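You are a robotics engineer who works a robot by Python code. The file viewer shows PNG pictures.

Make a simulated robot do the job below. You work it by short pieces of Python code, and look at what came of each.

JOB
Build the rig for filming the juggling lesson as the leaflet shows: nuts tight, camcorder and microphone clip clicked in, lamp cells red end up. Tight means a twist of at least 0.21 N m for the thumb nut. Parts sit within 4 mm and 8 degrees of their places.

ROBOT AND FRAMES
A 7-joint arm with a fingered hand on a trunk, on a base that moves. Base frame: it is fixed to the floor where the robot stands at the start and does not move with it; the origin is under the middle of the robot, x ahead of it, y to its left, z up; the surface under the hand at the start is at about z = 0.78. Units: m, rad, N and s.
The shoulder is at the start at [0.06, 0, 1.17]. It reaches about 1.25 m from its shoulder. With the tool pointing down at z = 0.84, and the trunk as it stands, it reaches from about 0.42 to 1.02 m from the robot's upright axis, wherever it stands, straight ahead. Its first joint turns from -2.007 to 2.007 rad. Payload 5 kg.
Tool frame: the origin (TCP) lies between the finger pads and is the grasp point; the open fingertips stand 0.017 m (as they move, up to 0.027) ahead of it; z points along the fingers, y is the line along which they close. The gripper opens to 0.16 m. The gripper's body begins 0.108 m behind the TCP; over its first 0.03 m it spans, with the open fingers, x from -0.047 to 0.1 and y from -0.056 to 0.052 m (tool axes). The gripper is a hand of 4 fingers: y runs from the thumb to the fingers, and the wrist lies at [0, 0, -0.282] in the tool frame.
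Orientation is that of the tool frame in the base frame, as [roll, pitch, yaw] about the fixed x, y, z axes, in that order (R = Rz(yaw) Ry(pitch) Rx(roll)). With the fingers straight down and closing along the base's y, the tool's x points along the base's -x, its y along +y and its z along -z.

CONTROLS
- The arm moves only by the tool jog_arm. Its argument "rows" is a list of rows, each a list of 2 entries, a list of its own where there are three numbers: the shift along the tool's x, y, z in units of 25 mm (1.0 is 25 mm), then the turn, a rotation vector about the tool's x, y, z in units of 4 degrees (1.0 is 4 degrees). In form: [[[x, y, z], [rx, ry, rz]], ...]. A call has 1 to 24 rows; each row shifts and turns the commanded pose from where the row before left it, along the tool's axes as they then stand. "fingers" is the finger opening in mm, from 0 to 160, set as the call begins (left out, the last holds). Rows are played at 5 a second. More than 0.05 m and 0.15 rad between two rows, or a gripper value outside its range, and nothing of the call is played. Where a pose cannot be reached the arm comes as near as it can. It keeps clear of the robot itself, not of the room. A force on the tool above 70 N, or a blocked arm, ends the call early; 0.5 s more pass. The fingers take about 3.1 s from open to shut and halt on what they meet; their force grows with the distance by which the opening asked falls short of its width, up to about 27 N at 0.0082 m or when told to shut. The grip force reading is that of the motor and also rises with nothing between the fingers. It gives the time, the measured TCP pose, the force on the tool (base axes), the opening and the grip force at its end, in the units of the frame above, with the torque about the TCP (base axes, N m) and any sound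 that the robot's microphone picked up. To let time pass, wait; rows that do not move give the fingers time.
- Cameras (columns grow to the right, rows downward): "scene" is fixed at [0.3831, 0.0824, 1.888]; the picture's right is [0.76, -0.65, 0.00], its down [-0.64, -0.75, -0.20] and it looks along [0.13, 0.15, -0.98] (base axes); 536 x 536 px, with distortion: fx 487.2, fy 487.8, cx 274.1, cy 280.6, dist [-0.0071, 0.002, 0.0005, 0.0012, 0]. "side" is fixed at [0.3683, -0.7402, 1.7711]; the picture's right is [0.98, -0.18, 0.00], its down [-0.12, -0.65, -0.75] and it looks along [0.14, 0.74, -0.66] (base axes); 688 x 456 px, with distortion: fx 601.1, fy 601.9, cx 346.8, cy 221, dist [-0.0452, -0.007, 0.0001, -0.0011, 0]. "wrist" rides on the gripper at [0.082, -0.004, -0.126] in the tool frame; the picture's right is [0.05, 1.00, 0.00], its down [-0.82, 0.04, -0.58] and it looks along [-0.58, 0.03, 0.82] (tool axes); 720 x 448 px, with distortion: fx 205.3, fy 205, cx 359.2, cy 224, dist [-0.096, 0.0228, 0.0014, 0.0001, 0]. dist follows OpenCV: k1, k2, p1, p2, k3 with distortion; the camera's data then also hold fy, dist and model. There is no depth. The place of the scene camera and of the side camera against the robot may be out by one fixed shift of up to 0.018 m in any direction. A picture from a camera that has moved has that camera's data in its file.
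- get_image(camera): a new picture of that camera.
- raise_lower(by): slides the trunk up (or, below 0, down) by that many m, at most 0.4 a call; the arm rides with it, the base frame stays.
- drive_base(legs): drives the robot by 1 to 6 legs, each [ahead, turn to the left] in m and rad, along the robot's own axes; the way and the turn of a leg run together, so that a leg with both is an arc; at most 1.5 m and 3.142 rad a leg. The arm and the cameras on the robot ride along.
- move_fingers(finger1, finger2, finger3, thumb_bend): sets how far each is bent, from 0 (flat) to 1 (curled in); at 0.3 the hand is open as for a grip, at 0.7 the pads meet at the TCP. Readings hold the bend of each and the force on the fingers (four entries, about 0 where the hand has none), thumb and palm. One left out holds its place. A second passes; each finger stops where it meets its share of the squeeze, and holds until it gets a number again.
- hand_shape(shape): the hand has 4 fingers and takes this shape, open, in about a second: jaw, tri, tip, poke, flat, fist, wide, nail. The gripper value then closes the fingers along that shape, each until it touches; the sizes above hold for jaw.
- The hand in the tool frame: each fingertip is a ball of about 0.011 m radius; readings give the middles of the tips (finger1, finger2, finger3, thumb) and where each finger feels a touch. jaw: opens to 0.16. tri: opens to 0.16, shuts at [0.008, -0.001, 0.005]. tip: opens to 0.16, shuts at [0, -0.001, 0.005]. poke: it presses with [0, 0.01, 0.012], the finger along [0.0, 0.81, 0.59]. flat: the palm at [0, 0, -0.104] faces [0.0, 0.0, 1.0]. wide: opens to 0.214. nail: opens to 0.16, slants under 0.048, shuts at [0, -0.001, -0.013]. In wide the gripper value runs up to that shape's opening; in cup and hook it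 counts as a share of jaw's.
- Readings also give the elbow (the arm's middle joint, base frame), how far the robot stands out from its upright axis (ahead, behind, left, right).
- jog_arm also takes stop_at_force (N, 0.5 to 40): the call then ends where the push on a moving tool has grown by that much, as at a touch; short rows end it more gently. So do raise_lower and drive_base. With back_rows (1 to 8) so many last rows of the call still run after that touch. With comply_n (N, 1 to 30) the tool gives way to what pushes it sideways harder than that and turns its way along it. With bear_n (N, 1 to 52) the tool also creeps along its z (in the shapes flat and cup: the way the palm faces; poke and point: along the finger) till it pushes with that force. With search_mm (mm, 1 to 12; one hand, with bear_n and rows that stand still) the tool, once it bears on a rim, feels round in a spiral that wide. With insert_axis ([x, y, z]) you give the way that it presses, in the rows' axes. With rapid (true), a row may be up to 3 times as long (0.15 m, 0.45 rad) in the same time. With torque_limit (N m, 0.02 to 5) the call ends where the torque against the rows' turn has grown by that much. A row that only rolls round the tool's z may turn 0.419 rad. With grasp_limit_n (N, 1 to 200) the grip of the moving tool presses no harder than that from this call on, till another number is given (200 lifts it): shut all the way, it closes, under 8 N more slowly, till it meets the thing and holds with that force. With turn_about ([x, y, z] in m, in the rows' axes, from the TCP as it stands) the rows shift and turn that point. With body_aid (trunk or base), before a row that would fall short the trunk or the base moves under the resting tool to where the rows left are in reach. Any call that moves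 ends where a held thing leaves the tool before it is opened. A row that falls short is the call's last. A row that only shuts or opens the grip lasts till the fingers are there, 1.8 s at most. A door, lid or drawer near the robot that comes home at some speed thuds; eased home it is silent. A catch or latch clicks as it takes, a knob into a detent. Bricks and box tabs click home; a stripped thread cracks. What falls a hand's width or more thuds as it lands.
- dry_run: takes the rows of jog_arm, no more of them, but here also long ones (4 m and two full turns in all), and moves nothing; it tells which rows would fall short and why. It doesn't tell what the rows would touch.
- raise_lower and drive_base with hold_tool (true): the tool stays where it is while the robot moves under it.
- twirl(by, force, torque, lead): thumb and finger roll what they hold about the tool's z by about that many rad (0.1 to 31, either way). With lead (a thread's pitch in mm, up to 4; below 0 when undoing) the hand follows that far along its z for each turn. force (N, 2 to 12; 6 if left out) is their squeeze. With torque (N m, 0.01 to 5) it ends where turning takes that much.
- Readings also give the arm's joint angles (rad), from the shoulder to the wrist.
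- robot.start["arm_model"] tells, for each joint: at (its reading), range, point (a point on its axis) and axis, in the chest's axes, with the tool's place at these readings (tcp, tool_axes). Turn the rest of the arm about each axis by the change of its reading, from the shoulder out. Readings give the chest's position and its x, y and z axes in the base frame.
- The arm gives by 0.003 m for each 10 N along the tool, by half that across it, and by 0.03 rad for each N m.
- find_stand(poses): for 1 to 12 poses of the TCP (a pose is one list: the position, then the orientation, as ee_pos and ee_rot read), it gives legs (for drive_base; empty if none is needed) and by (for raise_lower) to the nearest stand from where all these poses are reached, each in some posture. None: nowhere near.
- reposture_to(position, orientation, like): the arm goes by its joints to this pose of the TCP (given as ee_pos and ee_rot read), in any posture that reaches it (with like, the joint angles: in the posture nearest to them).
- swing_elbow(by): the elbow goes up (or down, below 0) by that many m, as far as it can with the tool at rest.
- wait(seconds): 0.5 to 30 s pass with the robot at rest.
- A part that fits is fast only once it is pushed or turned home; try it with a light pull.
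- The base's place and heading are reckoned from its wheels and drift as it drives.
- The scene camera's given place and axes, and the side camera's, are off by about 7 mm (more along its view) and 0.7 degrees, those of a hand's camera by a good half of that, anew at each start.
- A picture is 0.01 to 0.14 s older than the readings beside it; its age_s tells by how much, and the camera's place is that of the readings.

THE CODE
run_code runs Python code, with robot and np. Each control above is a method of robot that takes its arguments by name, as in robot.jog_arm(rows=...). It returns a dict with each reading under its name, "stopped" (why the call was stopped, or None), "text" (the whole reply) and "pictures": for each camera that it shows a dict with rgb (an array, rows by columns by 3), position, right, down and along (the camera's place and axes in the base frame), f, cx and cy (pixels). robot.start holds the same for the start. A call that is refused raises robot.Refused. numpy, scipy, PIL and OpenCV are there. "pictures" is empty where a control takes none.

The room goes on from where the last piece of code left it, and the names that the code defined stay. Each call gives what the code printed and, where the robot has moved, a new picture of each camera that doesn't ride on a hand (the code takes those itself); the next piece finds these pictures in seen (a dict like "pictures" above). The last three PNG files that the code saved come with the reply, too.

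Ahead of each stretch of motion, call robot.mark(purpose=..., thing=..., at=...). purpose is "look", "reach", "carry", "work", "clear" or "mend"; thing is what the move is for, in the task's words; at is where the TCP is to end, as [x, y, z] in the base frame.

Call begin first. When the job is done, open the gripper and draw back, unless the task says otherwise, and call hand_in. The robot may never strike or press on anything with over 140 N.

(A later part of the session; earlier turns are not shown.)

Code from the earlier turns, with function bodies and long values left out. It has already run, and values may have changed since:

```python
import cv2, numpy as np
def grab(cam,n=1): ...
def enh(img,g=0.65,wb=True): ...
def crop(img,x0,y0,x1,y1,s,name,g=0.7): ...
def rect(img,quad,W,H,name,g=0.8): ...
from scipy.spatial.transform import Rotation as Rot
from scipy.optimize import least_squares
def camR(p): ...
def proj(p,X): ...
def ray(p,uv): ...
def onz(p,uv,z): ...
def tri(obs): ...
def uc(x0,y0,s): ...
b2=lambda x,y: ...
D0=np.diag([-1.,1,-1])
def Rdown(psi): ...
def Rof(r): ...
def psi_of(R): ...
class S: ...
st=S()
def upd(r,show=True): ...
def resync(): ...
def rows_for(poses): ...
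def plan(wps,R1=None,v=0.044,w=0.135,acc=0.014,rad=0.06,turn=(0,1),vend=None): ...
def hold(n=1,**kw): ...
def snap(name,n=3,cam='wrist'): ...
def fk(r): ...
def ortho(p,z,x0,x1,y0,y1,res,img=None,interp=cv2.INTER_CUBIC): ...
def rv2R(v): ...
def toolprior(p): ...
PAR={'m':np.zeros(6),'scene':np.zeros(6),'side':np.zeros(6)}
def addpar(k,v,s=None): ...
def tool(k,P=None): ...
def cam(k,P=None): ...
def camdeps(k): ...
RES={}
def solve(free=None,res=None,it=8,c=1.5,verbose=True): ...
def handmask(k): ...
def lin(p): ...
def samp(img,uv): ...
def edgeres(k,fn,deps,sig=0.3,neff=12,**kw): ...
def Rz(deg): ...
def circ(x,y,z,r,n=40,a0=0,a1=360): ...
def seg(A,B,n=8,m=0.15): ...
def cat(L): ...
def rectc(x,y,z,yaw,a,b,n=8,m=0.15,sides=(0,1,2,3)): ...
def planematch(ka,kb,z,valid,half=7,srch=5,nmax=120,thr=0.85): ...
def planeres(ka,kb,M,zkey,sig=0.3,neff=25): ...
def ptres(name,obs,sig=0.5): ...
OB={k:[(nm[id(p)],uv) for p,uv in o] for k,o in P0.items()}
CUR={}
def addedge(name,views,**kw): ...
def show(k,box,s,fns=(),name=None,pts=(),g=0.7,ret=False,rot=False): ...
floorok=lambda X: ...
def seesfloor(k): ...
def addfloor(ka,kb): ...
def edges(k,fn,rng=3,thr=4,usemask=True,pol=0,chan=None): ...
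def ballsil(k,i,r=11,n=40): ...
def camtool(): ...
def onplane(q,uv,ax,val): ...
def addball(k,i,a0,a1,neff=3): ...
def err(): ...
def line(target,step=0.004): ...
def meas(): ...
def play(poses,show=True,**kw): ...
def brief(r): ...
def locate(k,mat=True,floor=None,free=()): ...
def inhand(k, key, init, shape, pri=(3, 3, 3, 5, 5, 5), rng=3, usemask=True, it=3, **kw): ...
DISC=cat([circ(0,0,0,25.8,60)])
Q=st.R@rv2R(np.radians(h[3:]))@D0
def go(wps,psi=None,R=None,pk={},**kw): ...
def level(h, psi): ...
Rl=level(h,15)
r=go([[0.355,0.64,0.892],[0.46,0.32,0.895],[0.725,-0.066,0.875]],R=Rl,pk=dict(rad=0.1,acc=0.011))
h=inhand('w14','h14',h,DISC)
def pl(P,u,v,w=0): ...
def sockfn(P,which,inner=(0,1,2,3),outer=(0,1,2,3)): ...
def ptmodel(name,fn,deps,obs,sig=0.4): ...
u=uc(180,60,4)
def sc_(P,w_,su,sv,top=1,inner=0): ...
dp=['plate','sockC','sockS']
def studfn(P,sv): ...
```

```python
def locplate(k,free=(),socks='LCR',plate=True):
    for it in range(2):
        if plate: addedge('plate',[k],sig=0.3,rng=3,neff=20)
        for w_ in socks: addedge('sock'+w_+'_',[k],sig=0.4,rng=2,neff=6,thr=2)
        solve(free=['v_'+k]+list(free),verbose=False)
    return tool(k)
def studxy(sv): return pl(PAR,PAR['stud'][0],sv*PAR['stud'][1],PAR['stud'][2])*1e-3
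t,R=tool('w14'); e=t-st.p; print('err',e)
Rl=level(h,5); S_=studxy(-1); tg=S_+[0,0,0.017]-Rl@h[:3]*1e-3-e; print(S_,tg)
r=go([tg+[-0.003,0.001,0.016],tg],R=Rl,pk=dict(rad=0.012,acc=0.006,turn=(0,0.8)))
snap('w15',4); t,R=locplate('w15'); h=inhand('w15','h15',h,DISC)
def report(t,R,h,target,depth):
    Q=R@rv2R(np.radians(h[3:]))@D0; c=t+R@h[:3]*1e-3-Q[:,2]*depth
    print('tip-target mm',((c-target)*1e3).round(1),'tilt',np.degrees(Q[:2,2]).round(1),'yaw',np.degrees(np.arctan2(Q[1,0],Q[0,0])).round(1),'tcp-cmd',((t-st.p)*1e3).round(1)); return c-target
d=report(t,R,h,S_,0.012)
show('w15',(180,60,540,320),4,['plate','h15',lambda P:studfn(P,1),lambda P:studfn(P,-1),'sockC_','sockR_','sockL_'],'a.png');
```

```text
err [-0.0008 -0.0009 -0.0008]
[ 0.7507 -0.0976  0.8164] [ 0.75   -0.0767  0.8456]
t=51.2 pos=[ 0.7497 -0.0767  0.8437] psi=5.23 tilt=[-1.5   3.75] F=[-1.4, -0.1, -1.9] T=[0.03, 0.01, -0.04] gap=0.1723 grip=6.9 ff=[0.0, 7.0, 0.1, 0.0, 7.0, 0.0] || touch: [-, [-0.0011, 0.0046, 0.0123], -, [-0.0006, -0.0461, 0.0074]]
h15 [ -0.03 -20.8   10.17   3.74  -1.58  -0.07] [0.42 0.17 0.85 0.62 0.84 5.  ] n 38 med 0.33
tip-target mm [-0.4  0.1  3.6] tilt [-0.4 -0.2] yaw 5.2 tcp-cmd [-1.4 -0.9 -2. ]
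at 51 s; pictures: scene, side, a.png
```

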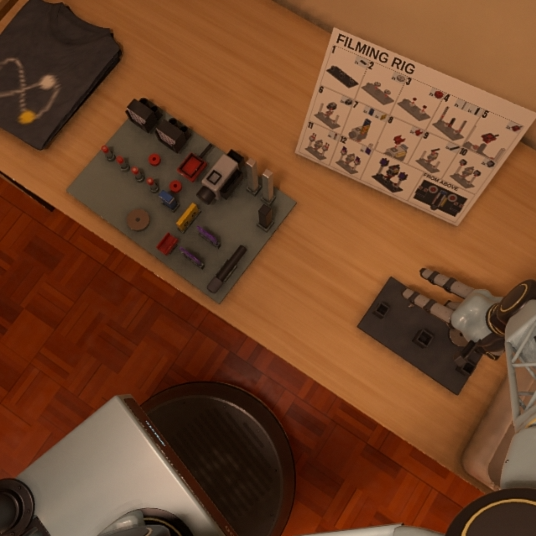

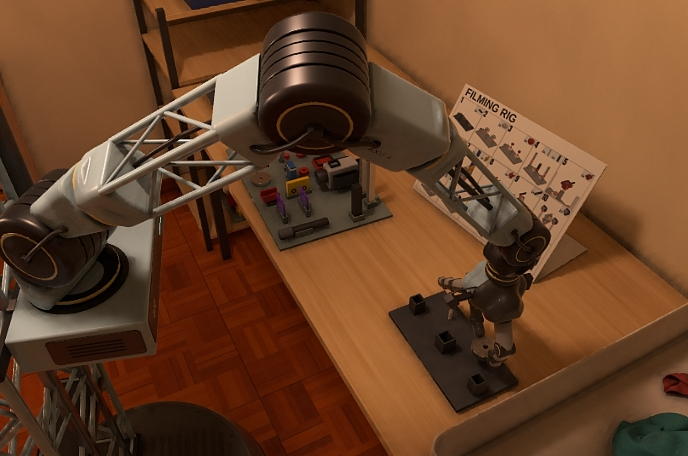

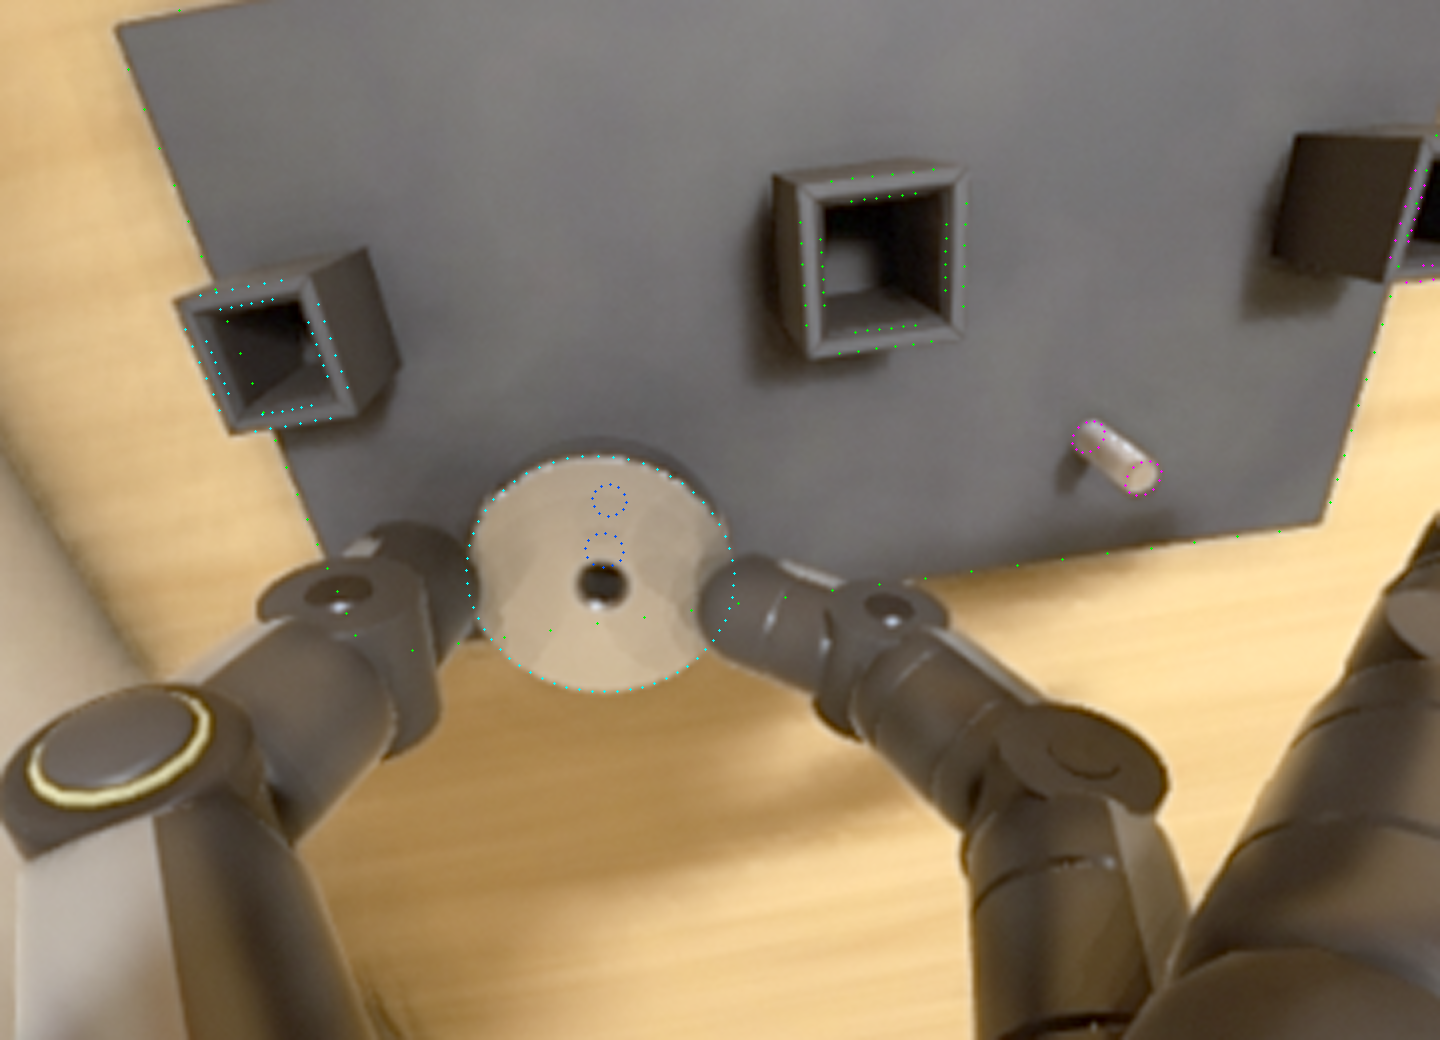

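```python
p0=st.p.copy()+[0.0004,0,0]
r=play([(p0+[0,0,-z],st.R) for z in(0.002,0.004,0.006,0.009,0.013,0.018,0.023,0.026,0.029,0.031,0.033)],stop_at_force=3.5); print(r['fingertips'],p0-st.p)
snap('w16',2); show('w16',(230,120,490,300),4,['plate',lambda P:studfn(P,-1)],'a.png');
```

```text
t=54.0 pos=[ 0.749  -0.0759  0.8159] psi=5.23 tilt=[-1.5   3.75] F=[-0.2, -0.9, -0.6] T=[0.03, 0.02, -0.02] gap=0.1723 grip=7.8 ff=[0.0, 7.5, 0.0, 0.1, 7.7, 0.0] || touch: [-, [-0.0013, 0.0033, 0.0133], -, [-0.0006, -0.047, 0.01]] | stopped in row 11: the force on the tool changed by as much as was asked; the commanded pose now lies on the row's line, as far along as the tool got
[[0.03, 0.1278, -0.0183], [0.0006, 0.0078, 0.0024], [-0.0303, 0.1265, -0.0156], [0.0, -0.0558, 0.0057]] [0.     0.     0.0295]
at 54 s; pictures: scene, side, a.png
```

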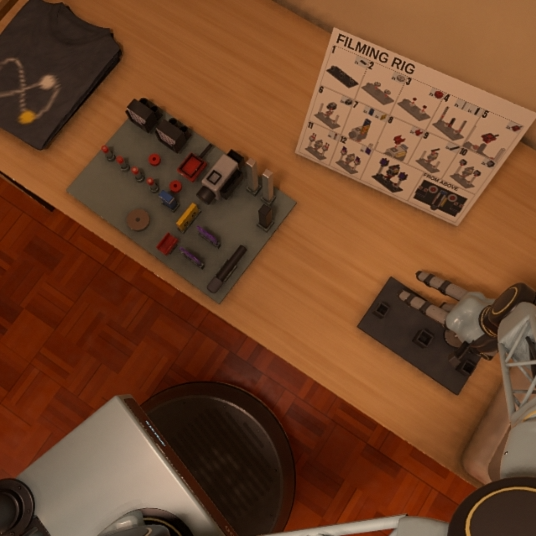

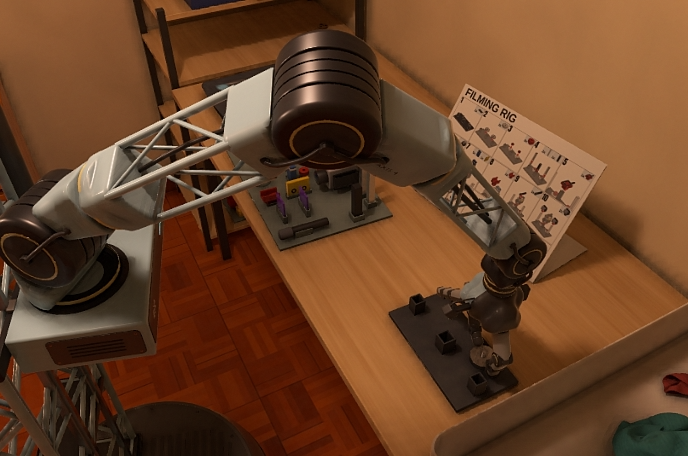

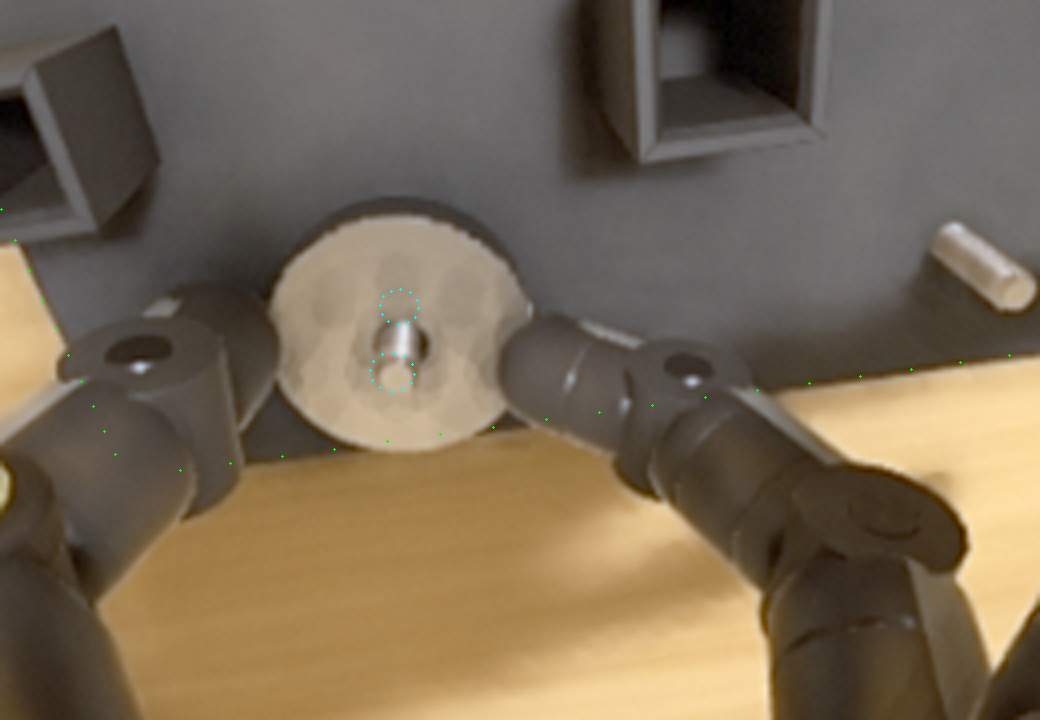

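```python
robot.mark(purpose='clear',thing='first weight disc',at=[0.745,-0.07,0.87])
r=upd(robot.move_fingers(finger2=0.65,thumb_bend=0.445)); print(r['fingertips'],r['bend'])
robot.mark(purpose='reach',thing='second weight disc',at=[0.371,0.585,0.807])
Rg=Rdown(14)@Rot.from_euler('x',-1.3,degrees=True).as_matrix()
D=np.r_[PAR['disc2'],PAR['discs'][0]]*1e-3; tg=D-Rg@np.array([0,-0.0215,0.008]); print(tg)
r=go([[st.p[0],st.p[1],0.895],[0.47,0.30,0.905],[tg[0],tg[1],0.90],[tg[0],tg[1],0.835]],R=Rg,pk=dict(rad=0.05)); print(r['fingertips'])
snap('w17',4)
addpar('disc2b',PAR['disc2']); CUR['disc2b']=(lambda P:circ(*P['disc2b'],*P['discs'],n=60),['disc2b','discs'])
t,R=locate('w17',free=['disc2b'],floor='w3'); D=np.r_[PAR['disc2b'],PAR['discs'][0]]*1e-3; print(PAR['disc2'],D,t-st.p,R.T@(D-t),np.degrees(R[:2,2]))
show('w17',(130,60,560,340),3.5,['mat','disc2b'],'a.png');
```

```text
t=55.1 pos=[ 0.7493 -0.076   0.8155] psi=5.23 tilt=[-1.5   3.75] F=[-0.3, -0.3, 0.9] T=[0.02, -0.01, 0.02] gap=0.1823 grip=0.0 ff=[0.0, 0.0, 0.0, 0.0, 0.0, 0.1] || mean force: [-0.24, -0.12, -0.4]
[[0.03, 0.1278, -0.0183], [-0.0002, 0.0203, 0.0058], [-0.0303, 0.1265, -0.0156], [0.0002, -0.0661, 0.0037]] [0.0, 0.65, 0.0, 0.45]
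[0.3706 0.586  0.8079]
t=60.2 pos=[0.3681 0.5865 0.8335] psi=14.08 tilt=[0.1  1.24] F=[-0.1, -0.2, -0.1] T=[0.04, 0.05, 0.02] gap=0.1809 grip=0.0 ff=[0.0, 0.1, 0.0, 0.1, 0.1, 0.1]
[[0.03, 0.1278, -0.0183], [0.0003, 0.0213, 0.0056], [-0.0303, 0.1265, -0.0156], [-0.0003, -0.065, 0.0033]]
floor w17 w3 11; [375.7637 565.343 ] [0.3756 0.5655 0.7994] [-0.0032 -0.0002 -0.0019] [-0.0029 -0.0224  0.0333] [0.0149 1.2361]
at 60 s; pictures: scene, side, a.png
```

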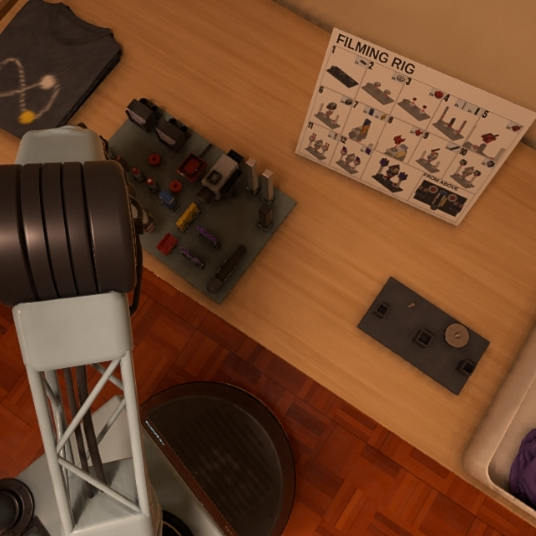

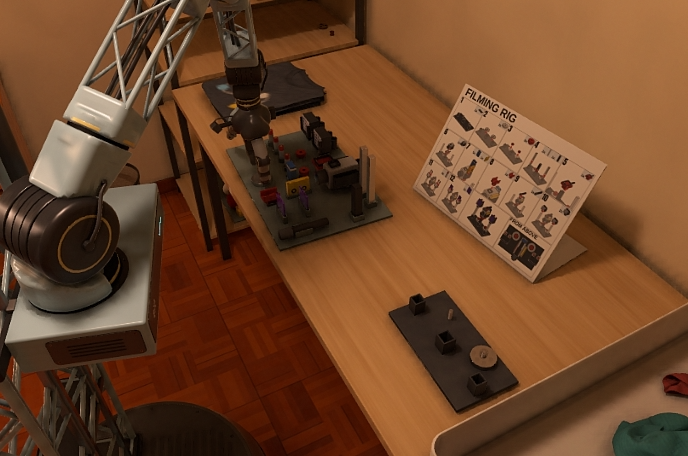

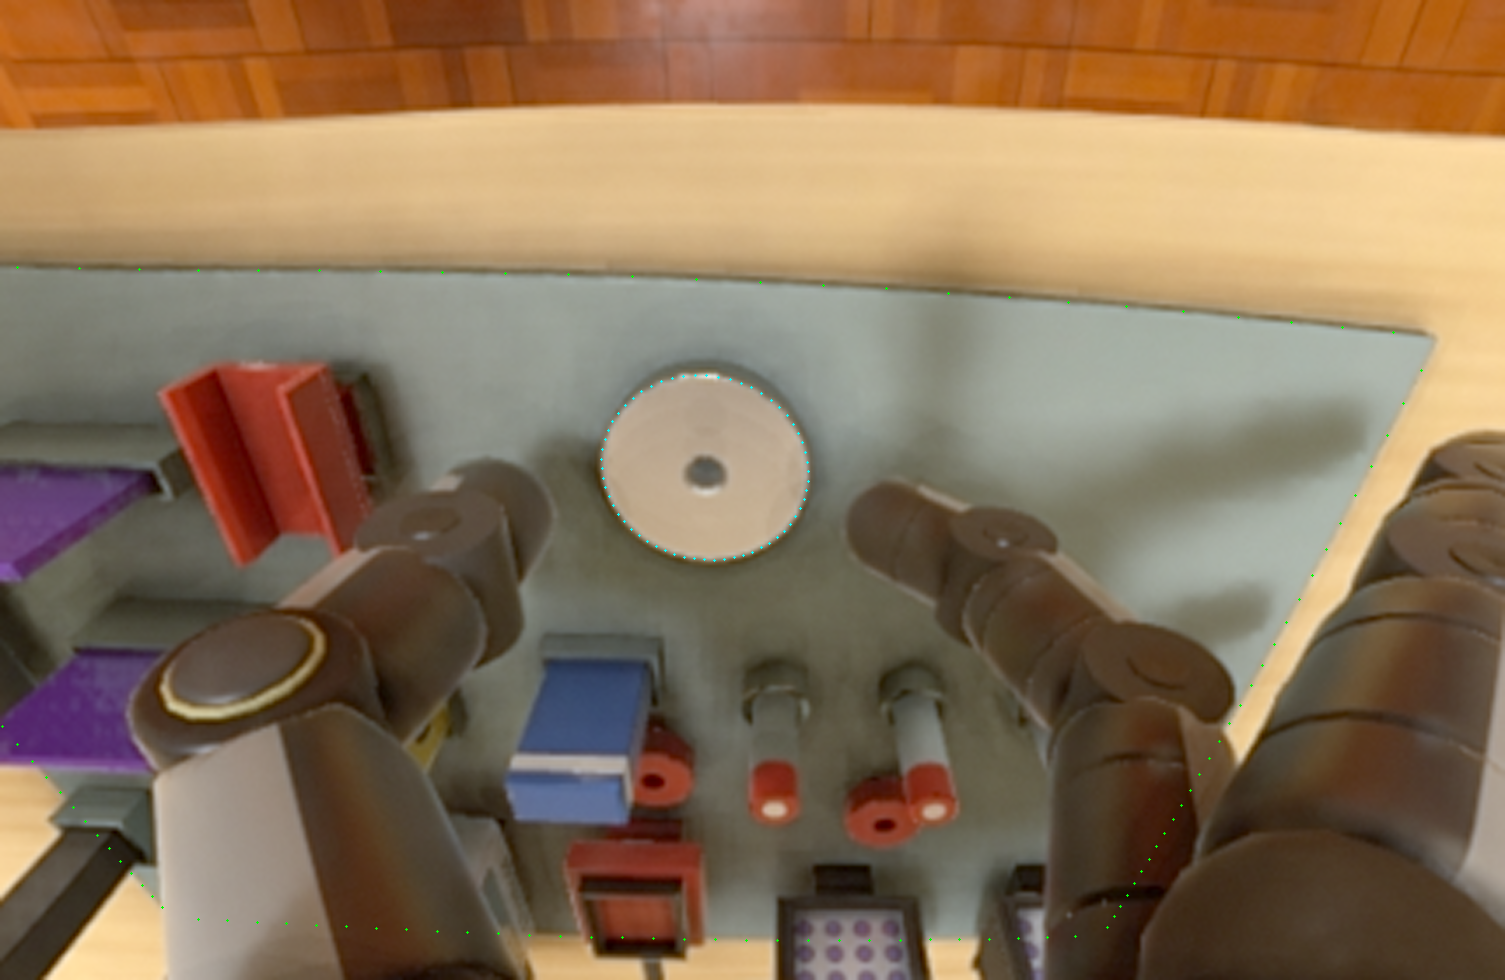

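```python
e=t-st.p; tg=D-st.R@np.array([0,-0.0210,0.008])-e; z0=st.p[2]; print(tg)
ps=[(np.r_[tg[:2],z],st.R) for z in (z0-0.005,z0-0.010,z0-0.015,z0-0.02,tg[2]+0.002,tg[2],tg[2]-0.002,tg[2]-0.004)]
r=play(ps,stop_at_force=3,grasp_limit_n=27); print(r['fingertips'])
snap('w18',2); t,R=locate('w18',free=['disc2b']); print(t,t-st.p,R.T@(D-t))
r=upd(robot.move_fingers(finger2=0.71,thumb_bend=0.6)); print(r['fingertips'],r['bend'])
```

```text
[0.3738 0.5859 0.8098]
t=62.5 pos=[0.3732 0.5863 0.8065] psi=13.96 tilt=[0.01 1.39] F=[0.7, 1.1, 3.1] T=[-0.04, 0.01, -0.02] gap=0.1822 grip=1.4 ff=[0.0, 2.3, 0.0, 0.0, 0.8, 0.0] || touch: [-, [0.0028, 0.0182, 0.0183], -, [0.0048, -0.073, 0.0171]] | stopped in row 8: the force on the tool changed by as much as was asked; the commanded pose now lies on the row's line, as far along as the tool got
[[0.03, 0.127, -0.0166], [-0.0007, 0.0197, 0.0074], [-0.0303, 0.1265, -0.0156], [0.0002, -0.0667, 0.0048]]
[0.3726 0.5859 0.8064] [-0.0012  0.0001 -0.0006] [ 0.0021 -0.0207  0.0064]
t=63.8 pos=[0.3741 0.5847 0.8092] psi=14.02 tilt=[0.05 1.46] F=[0.4, -2.7, 10.6] T=[0.12, 0.05, 0.0] gap=0.1559 grip=19.4 ff=[0.0, 19.7, 0.1, 0.0, 19.6, 0.0] || mean force: [0.62, -2.1, 6.44] | touch: [-, [0.0011, 0.0203, 0.0119], -, [-0.0013, -0.0318, 0.0046]]
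[[0.03, 0.127, -0.0166], [0.0, 0.027, 0.0102], [-0.0303, 0.1265, -0.0156], [-0.0005, -0.04, 0.0029]] [0.0, 0.61, 0.0, 0.55]
at 64 s; pictures: scene, side
```

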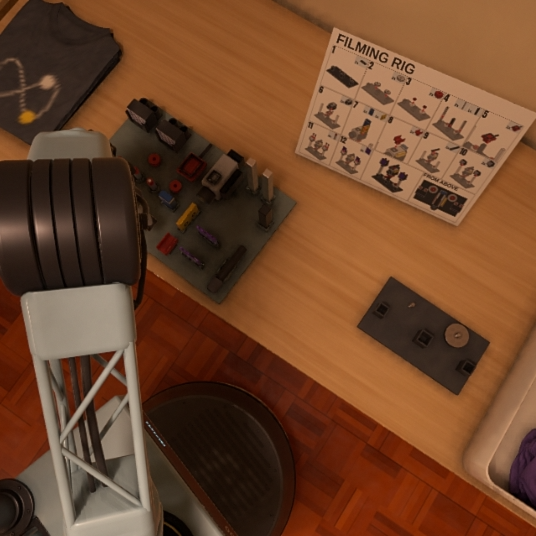

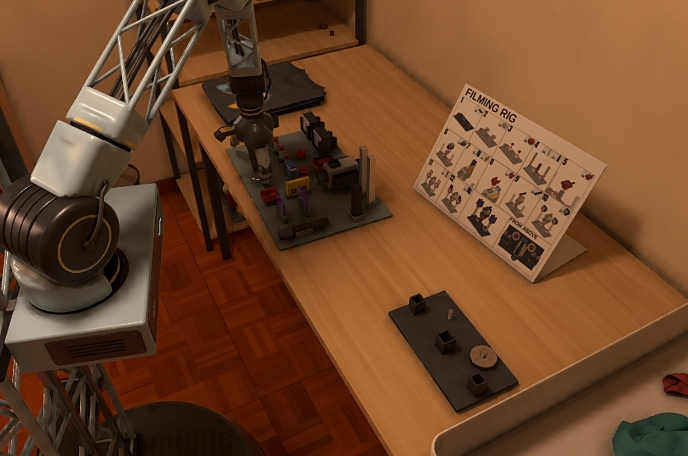

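```python
robot.mark(purpose='carry',thing='second weight disc',at=[0.72,0.02,0.813])
p0=st.p.copy()
r=play([(p0+[0,0,z],st.R) for z in(0.003,0.007,0.012,0.018,0.022)]); print(r['fingertips'],r['bend'])
snap('w19',3)
h=inhand('w19','h19',[1,-6,7,6,0,0],DISC,rng=4,it=4)
show('w19',(260,140,460,280),5,['h19'],'a.png');
```

```text
t=65.2 pos=[0.3727 0.5841 0.8279] psi=14.08 tilt=[0.02 1.34] F=[0.0, -0.6, -1.9] T=[-0.01, 0.02, -0.04] gap=0.1415 grip=15.1 ff=[0.0, 16.5, 0.0, 0.0, 13.9, 0.0] || touch: [-, [0.0057, 0.0292, 0.0231], -, [-0.0001, -0.0178, 0.0056]]
[[0.03, 0.127, -0.0166], [0.0001, 0.029, 0.0122], [-0.0303, 0.1265, -0.0156], [0.0, -0.0264, -0.0001]] [0.0, 0.59, 0.0, 0.6]
h19 [ 0.05 -3.53 11.6  -1.09  6.33  0.76] [0.77 0.21 1.52 0.99 0.99 4.98] n 27 med 2.83
at 65 s; pictures: scene, side, a.png
```

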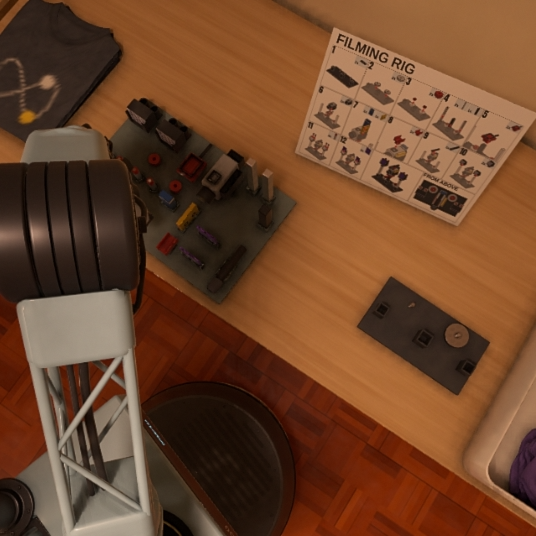

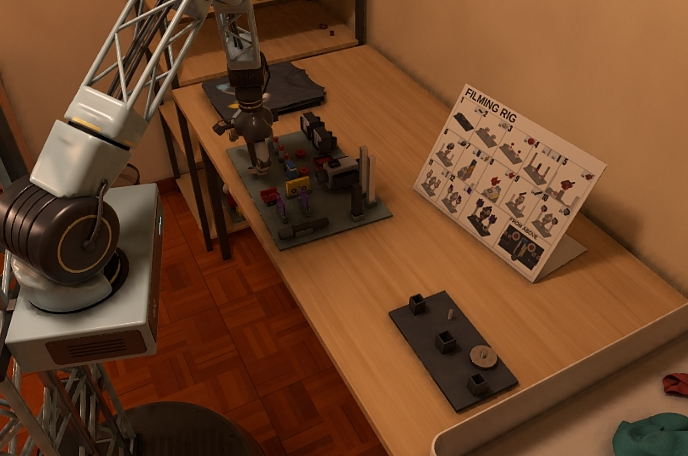

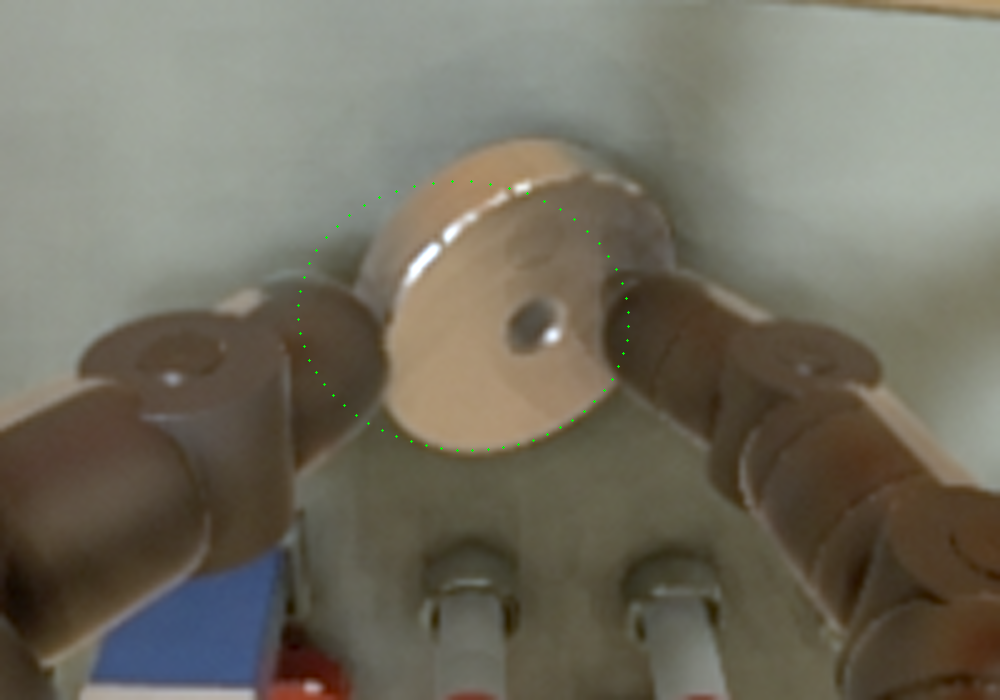

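```python
u=uc(260,140,5); q=camtool()
rim=np.array([u(*p) for p in[(412,277),(432,254),(456,230),(495,202),(522,188),(585,177),(635,190),(666,228),(390,345),(386,400),(420,438),(470,452),(530,441),(580,413),(610,383)]])
def rimres(h):
    Q=rv2R(np.radians([h[3],h[4],0])); n=Q[:,2]; c=h[:3]*1e-3; r=ray(q,rim); X=q['position']+r*((c-q['position'])@n/(r@n))[:,None]
    return np.r_[(np.linalg.norm(X-c,axis=1)*1e3-25.6),(proj(q,c)-u(536,326))*0.7]
s=least_squares(rimres,[0,6,12,22,5]); print(s.x.round(1),s.fun.round(1))
h=np.r_[s.x,0]; Q=rv2R(np.radians(h[3:]))
for nm_,p_ in(('finger',[5.7,29.2,23.1]),('thumb',[-0.1,-17.8,5.6]),('fc',[0.1,29,12.2]),('tc',[0,-26.4,-0.1])): print(nm_,(Q.T@(np.array(p_)-h[:3])).round(1))
```

```text
[ 1.9  7.6 10.7 29.6  7.5] [ 0.5  0.1  0.  -0.1  0.  -0.3 -0.   0.2 -0.6  0.4 -0.2 -0.1  0.2  0.3 -0.5 -0.2 -0.1]
finger [ 3.  25.1  0.5]
thumb [ -2.2 -24.6   7.9]
fc [-1.2 19.3 -9.5]
tc [ -1.6 -34.9   7.2]
at 65 s; pictures: none, as the robot has not moved
```

```python
robot.mark(purpose='mend',thing='second weight disc, tilted in the pinch',at=[0.373,0.585,0.815])
r=play(line(st.p+[0,0,-0.018],0.003),stop_at_force=7,grasp_limit_n=9); print(r['fingertips'])
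r=upd(robot.move_fingers(finger2=0.53,thumb_bend=0.47)); print(r['fingertips'],r['bend'])
snap('w20',3)
show('w20',(240,120,480,290),4,['disc2b'],'a.png');
```

```text
t=66.9 pos=[0.3717 0.5851 0.8203] psi=14.08 tilt=[0.02 1.34] F=[0.5, -1.1, 0.5] T=[0.02, -0.06, 0.0] gap=0.1428 grip=11.0 ff=[0.1, 12.0, 0.0, 0.0, 9.5, 0.1] || touch: [-, [0.0054, 0.0291, 0.0224], -, [-0.0006, -0.016, 0.0052]] | stopped in row 6: the force on the tool changed by as much as was asked; the commanded pose now lies on the row's line, as far along as the tool got
[[0.0312, 0.1289, -0.0182], [0.0002, 0.0299, 0.0117], [-0.0303, 0.1265, -0.0156], [-0.0002, -0.0251, 0.0]]
t=68.1 pos=[0.3714 0.5849 0.8199] psi=14.02 tilt=[0.02 1.34] F=[-1.1, 0.4, 0.6] T=[-0.02, 0.01, 0.02] gap=0.1691 grip=0.0 ff=[0.0, 0.1, 0.1, 0.1, 0.0, 0.0] || mean force: [-0.08, 0.01, 0.18]
[[0.0312, 0.1289, -0.0182], [-0.0005, 0.0398, 0.0101], [-0.0303, 0.1265, -0.0156], [0.0, -0.0522, 0.0039]] [0.0, 0.55, 0.0, 0.5]
at 68 s; pictures: scene, side, a.png
```

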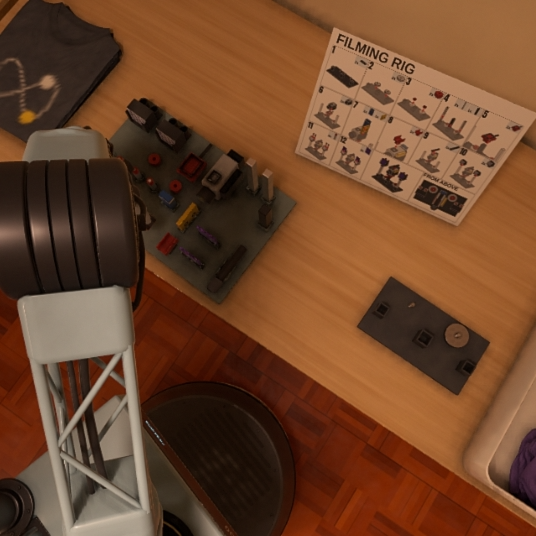

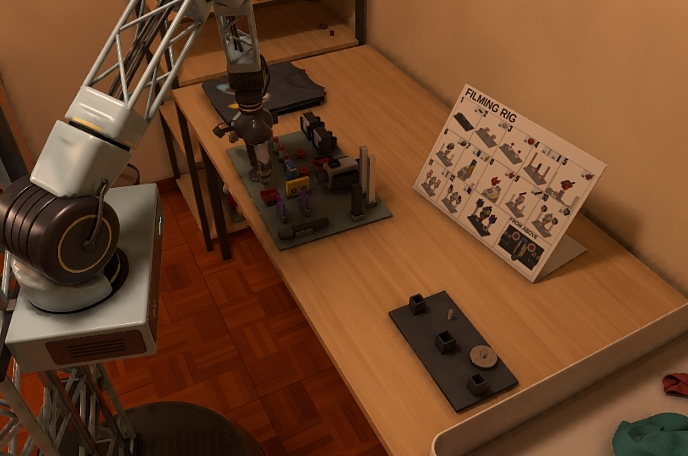

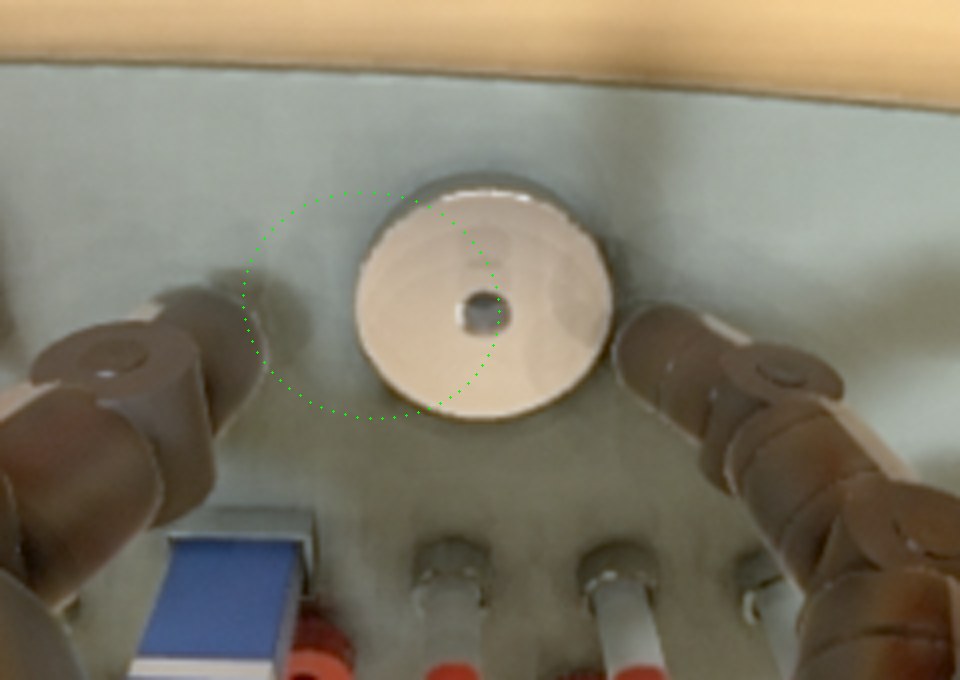

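```python
addpar('disc2c',onz(cam('w20'),uc(240,120,4)(484,314),0.7993)[:2]*1e3); CUR['disc2c']=(lambda P:circ(*P['disc2c'],*P['discs'],n=60),['disc2c','discs'])
t,R=locate('w20',free=['disc2c']); D=np.r_[PAR['disc2c'],PAR['discs'][0]]*1e-3; e=t-st.p; print(D,e)
Rg=Rdown(14)@Rot.from_euler('x',-1.0,degrees=True).as_matrix()
tg=D-Rg@np.array([0,-0.0165,0.008])-e
go([np.r_[tg[:2],st.p[2]+0.003]],R=Rg,pk=dict(acc=0.006),grasp_limit_n=27)
r=upd(robot.move_fingers(finger2=0.63,thumb_bend=0.475)); print(r['fingertips'],r['bend'])
snap('w21',2); t,R=locate('w21',free=['disc2c']); print(t-st.p,R.T@(D-t))
```

```text
[0.3688 0.5874 0.7994] [-0.0017 -0.0012 -0.0012]
t=69.0 pos=[0.3645 0.6035 0.8229] psi=14.02 tilt=[0.02 1.34] F=[-0.3, 0.0, 0.6] T=[0.01, -0.01, 0.02] gap=0.1736 grip=0.0 ff=[0.0, 0.1, 0.0, 0.0, 0.0, 0.1]
t=69.9 pos=[0.3649 0.6039 0.8233] psi=14.01 tilt=[-0.34  0.89] F=[-0.1, 0.1, -0.5] T=[0.02, 0.02, 0.02] gap=0.1736 grip=0.0 ff=[0.1, 0.0, 0.0, 0.0, 0.0, 0.0] || mean force: [-0.15, -0.22, 0.12]
[[0.029, 0.1269, -0.0165], [0.0008, 0.0255, 0.0057], [-0.0303, 0.1265, -0.0156], [0.0, -0.0581, 0.0046]] [0.0, 0.63, 0.0, 0.48]
[-0.0019 -0.0012 -0.0013] [-0.0003 -0.0168  0.0224]
at 70 s; pictures: scene, side
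```

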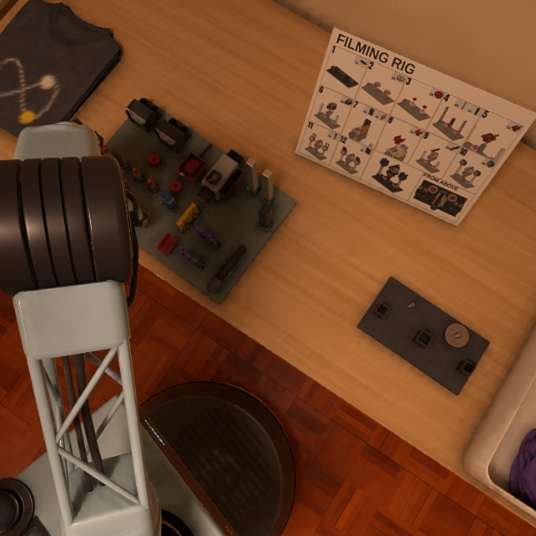

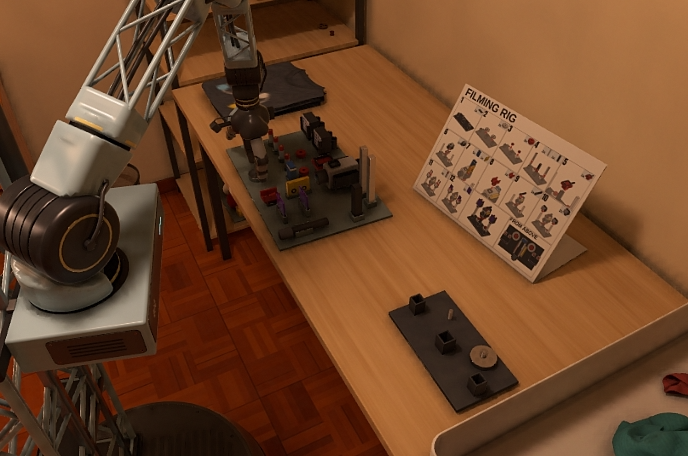

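```python
p0=st.p.copy()
r=play([(p0+[0,0,-z],st.R) for z in(0.005,0.009,0.012,0.014,0.016,0.018,0.020)],stop_at_force=3,grasp_limit_n=9); print(r['fingertips'])
r=upd(robot.move_fingers(finger2=0.75,thumb_bend=0.60)); print(r['fingertips'],r['bend'])
if r['finger forces'][1]<5:
    r=upd(robot.wait(seconds=0.6)); print(r['fingertips'],r['bend'])
```

```text
t=72.0 pos=[0.365  0.6034 0.8066] psi=13.90 tilt=[-0.26  1.03] F=[0.0, 0.7, 2.9] T=[-0.04, -0.04, 0.01] gap=0.1769 grip=1.3 ff=[0.1, 1.4, 0.0, 0.1, 1.2, 0.0] || touch: [-, [-0.0004, 0.0224, 0.0185], -, [-0.001, -0.0672, 0.0186]] | stopped in row 7: the force on the tool changed by as much as was asked; the commanded pose now lies on the row's line, as far along as the tool got
[[0.0301, 0.1288, -0.0176], [0.0003, 0.0245, 0.0061], [-0.0303, 0.1265, -0.0156], [-0.0001, -0.059, 0.0051]]
t=72.9 pos=[0.3638 0.6025 0.8065] psi=14.01 tilt=[-0.24  0.51] F=[0.3, -0.2, 2.6] T=[-0.14, -0.06, 0.0] gap=0.169 grip=2.0 ff=[0.1, 1.3, 0.0, 0.0, 3.5, 0.0] || mean force: [0.09, -0.49, 2.6] | touch: [-, [-0.0002, 0.0104, 0.0069], -, [-0.0014, -0.0533, 0.0155]]
[[0.0301, 0.1288, -0.0176], [-0.0003, 0.0186, 0.0044], [-0.0303, 0.1265, -0.0156], [-0.0001, -0.0519, 0.0043]] [0.0, 0.66, 0.0, 0.51]
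t=73.5 pos=[0.3637 0.6027 0.8065] psi=14.13 tilt=[-0.27  0.62] F=[0.9, -1.2, 3.7] T=[-0.16, 0.01, 0.03] gap=0.169 grip=2.6 ff=[0.0, 1.7, 0.1, 0.0, 3.8, 0.0] || mean force: [0.35, -0.37, 2.44] | touch: [-, [-0.0001, 0.0096, 0.0071], -, [-0.001, -0.0532, 0.0139]]
[[0.0301, 0.1288, -0.0176], [-0.0003, 0.0186, 0.0044], [-0.0303, 0.1265, -0.0156], [-0.0001, -0.0519, 0.0043]] [0.0, 0.66, 0.0, 0.51]
at 74 s; pictures: scene, side
```

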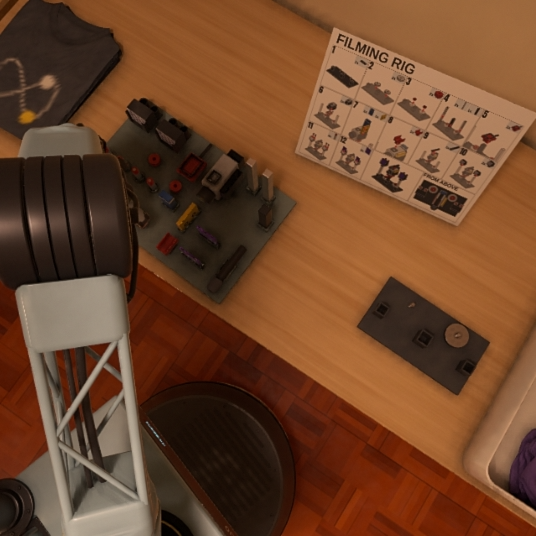

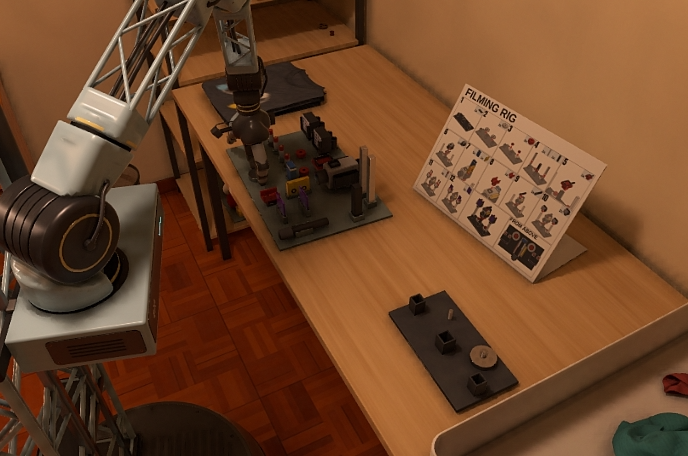

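```python
piv=np.array([0,-0.058,0.019]); Pw=st.p+st.R@piv; ps=[]
for a_ in(0.8,1.6):
    Q=st.R@Rot.from_euler('x',a_,degrees=True).as_matrix(); ps.append((Pw-Q@piv,Q))
r=play(ps,grasp_limit_n=21); print(r['fingertips'])
r=upd(robot.move_fingers(finger2=0.71,thumb_bend=0.55)); print(r['fingertips'],r['bend'])
```

```text
t=74.2 pos=[0.3642 0.6042 0.8047] psi=13.84 tilt=[ 0.01 -0.74] F=[-0.4, -0.5, 2.9] T=[-0.12, -0.01, -0.01] gap=0.1682 grip=2.5 ff=[0.1, 1.9, 0.0, 0.0, 3.8, 0.0] || touch: [-, [-0.0004, 0.0094, 0.0048], -, [-0.0008, -0.0445, 0.0095]]
[[0.0298, 0.1282, -0.0177], [0.0006, 0.0188, 0.004], [-0.0303, 0.1265, -0.0156], [-0.0001, -0.0519, 0.0043]]
t=75.1 pos=[0.3658 0.6034 0.8079] psi=13.96 tilt=[ 0.06 -0.26] F=[1.3, -3.2, 9.4] T=[0.13, 0.05, 0.01] gap=0.1572 grip=15.8 ff=[0.1, 15.7, 0.1, 0.1, 15.5, 0.0] || mean force: [0.49, -2.49, 6.24] | touch: [-, [0.0002, 0.0201, 0.0118], -, [0.0001, -0.0311, 0.0039]]
[[0.0296, 0.1271, -0.0169], [0.0, 0.0261, 0.0084], [-0.0303, 0.1265, -0.0156], [0.0003, -0.0405, 0.0032]] [0.0, 0.62, 0.0, 0.55]
at 75 s; pictures: scene, side
```

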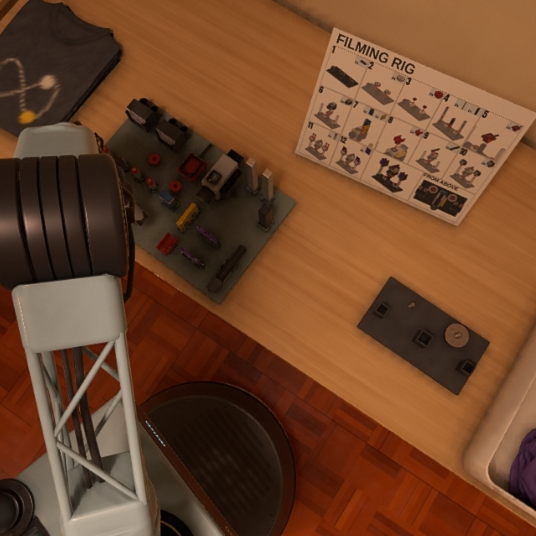

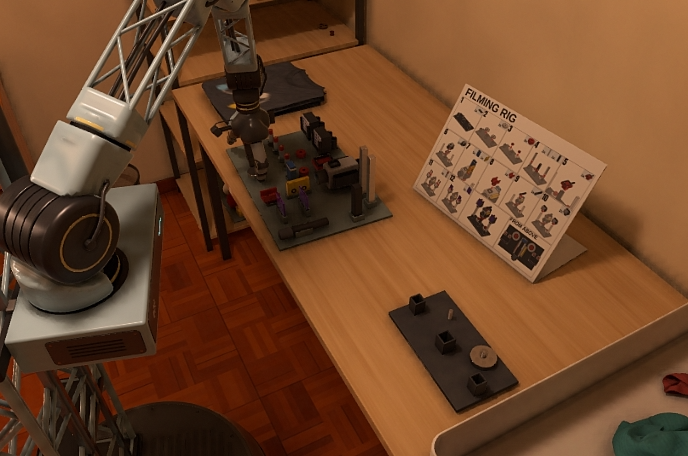

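```python
r=upd(robot.move_fingers(thumb_bend=0.52)); print(r['fingertips'],r['bend'])
```

```text
t=76.0 pos=[0.3635 0.6054 0.808 ] psi=13.84 tilt=[ 0.13 -0.06] F=[-0.3, 0.2, 6.6] T=[0.14, 0.06, -0.02] gap=0.1666 grip=3.5 ff=[0.1, 7.2, 0.1, 0.1, 0.1, 0.1] || mean force: [0.37, -0.36, 7.76] | touch: [-, [-0.0001, 0.0226, 0.0184], -, -]
[[0.0296, 0.1271, -0.0169], [0.0004, 0.0254, 0.0068], [-0.0303, 0.1265, -0.0156], [-0.0005, -0.0497, 0.0037]] [0.0, 0.63, 0.0, 0.51]
at 76 s; pictures: scene, side
```

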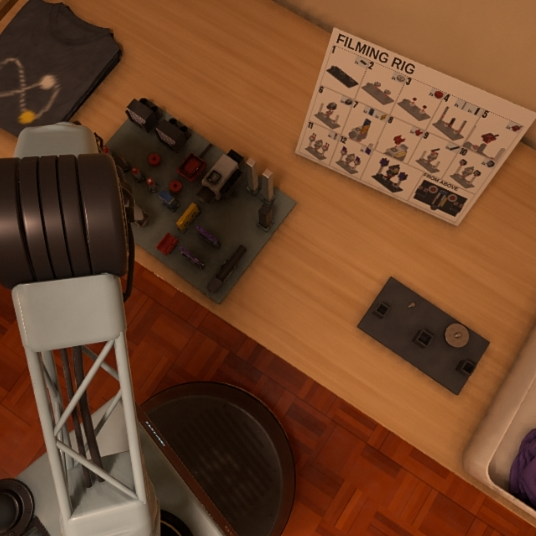

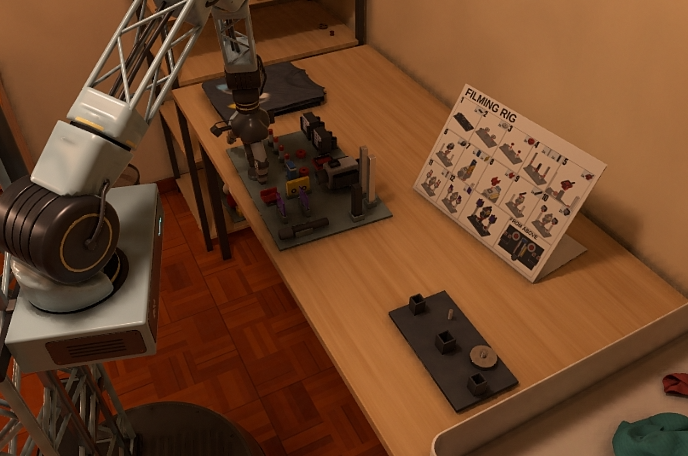

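```python
piv=np.array([0,0.023,0.019]); Pw=st.p+st.R@piv+[0,0,0.0012]
Q=st.R@Rot.from_euler('x',-0.9,degrees=True).as_matrix()
r=play([(Pw-Q@piv,Q)]*2,grasp_limit_n=13); print(r['fingertips'])
r=upd(robot.move_fingers(finger2=0.70,thumb_bend=0.535)); print(r['fingertips'],r['bend'])
```

```text
t=76.9 pos=[0.3642 0.6062 0.808 ] psi=13.90 tilt=[0.12 0.48] F=[0.2, 0.7, 5.1] T=[0.13, 0.05, -0.02] gap=0.1595 grip=2.4 ff=[0.1, 5.7, 0.0, 0.0, 0.0, 0.0] || touch: [-, [0.0007, 0.0249, 0.0194], -, -]
[[0.0294, 0.124, -0.0134], [-0.0002, 0.0259, 0.0083], [-0.0303, 0.1265, -0.0156], [0.0002, -0.0469, 0.0045]]
t=78.2 pos=[0.3655 0.6041 0.8051] psi=13.90 tilt=[0.18 0.01] F=[0.5, -0.1, 1.1] T=[-0.03, -0.03, 0.03] gap=0.1559 grip=0.0 ff=[0.0, 0.1, 0.0, 0.0, 0.8, 0.1] || mean force: [0.22, 0.45, 2.6] | touch: [-, -, -, [0.0022, -0.0526, 0.0182]]
[[0.0299, 0.1214, -0.0118], [0.0006, 0.0276, 0.0057], [-0.0303, 0.1265, -0.0156], [0.0001, -0.0461, 0.0039]] [0.03, 0.62, 0.0, 0.53]
at 78 s; pictures: scene, side
```

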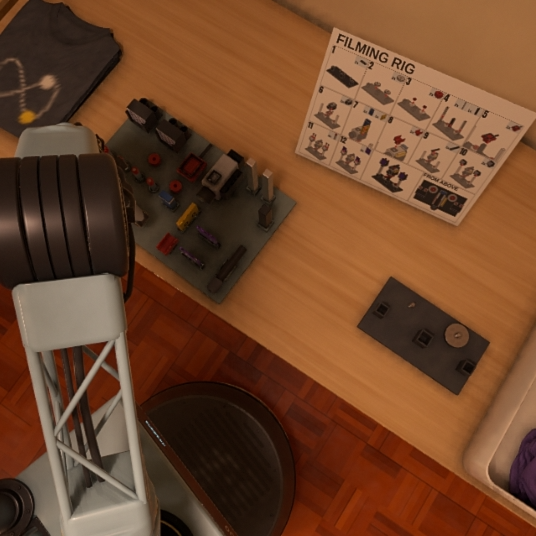

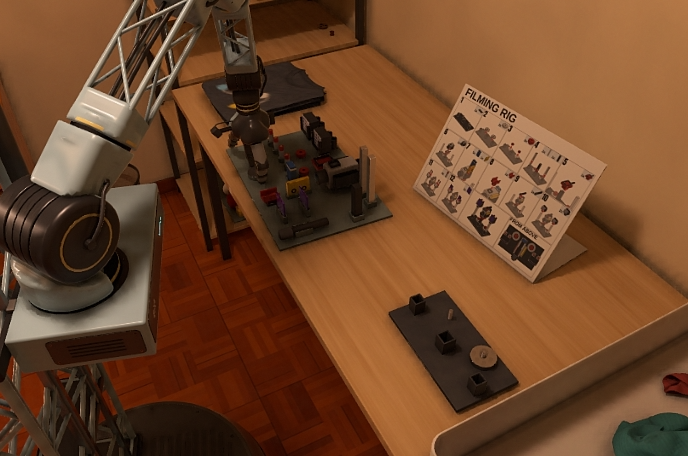

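```python
r=upd(robot.move_fingers(finger2=0.70)); print(r['fingertips'],r['bend'])
if r['finger forces'][1]<6:
    r=upd(robot.wait(seconds=0.6)); print(r['fingertips'],r['bend'])
snap('w22',2); h=inhand('w22','h22',[0,-11,5.5,0,0,0],DISC,rng=4,it=4)
show('w22',(260,140,460,280),4,['h22'],'a.png');
```

```text
t=79.5 pos=[0.3648 0.6051 0.8078] psi=13.84 tilt=[0.06 0.23] F=[-0.4, 2.4, 3.9] T=[0.05, 0.04, -0.01] gap=0.1583 grip=1.6 ff=[0.1, 3.0, 0.0, 0.0, 0.0, 0.0] || mean force: [-0.13, 1.42, 2.4] | touch: [-, [0.0012, 0.0242, 0.0165], -, -]
[[0.0301, 0.1233, -0.0128], [-0.0002, 0.0267, 0.0068], [-0.0303, 0.1265, -0.0156], [0.0001, -0.0461, 0.0039]] [0.02, 0.62, 0.0, 0.53]
t=80.1 pos=[0.3648 0.6051 0.8078] psi=13.84 tilt=[0.06 0.23] F=[0.0, 1.2, 2.6] T=[0.1, 0.06, 0.0] gap=0.1564 grip=1.7 ff=[0.0, 3.2, 0.0, 0.0, 0.1, 0.0] || mean force: [-0.2, 1.51, 2.5] | touch: [-, [0.0009, 0.0249, 0.0168], -, -]
[[0.0299, 0.1219, -0.0118], [-0.0002, 0.0267, 0.0068], [-0.0303, 0.1265, -0.0156], [0.0001, -0.0461, 0.0039]] [0.03, 0.62, 0.0, 0.53]
h22 [-0.49 -8.87  8.    0.03 -1.14 -0.04] [0.31 0.09 0.61 0.54 0.66 5.  ] n 46 med 0.5
at 80 s; pictures: scene, side, a.png
```

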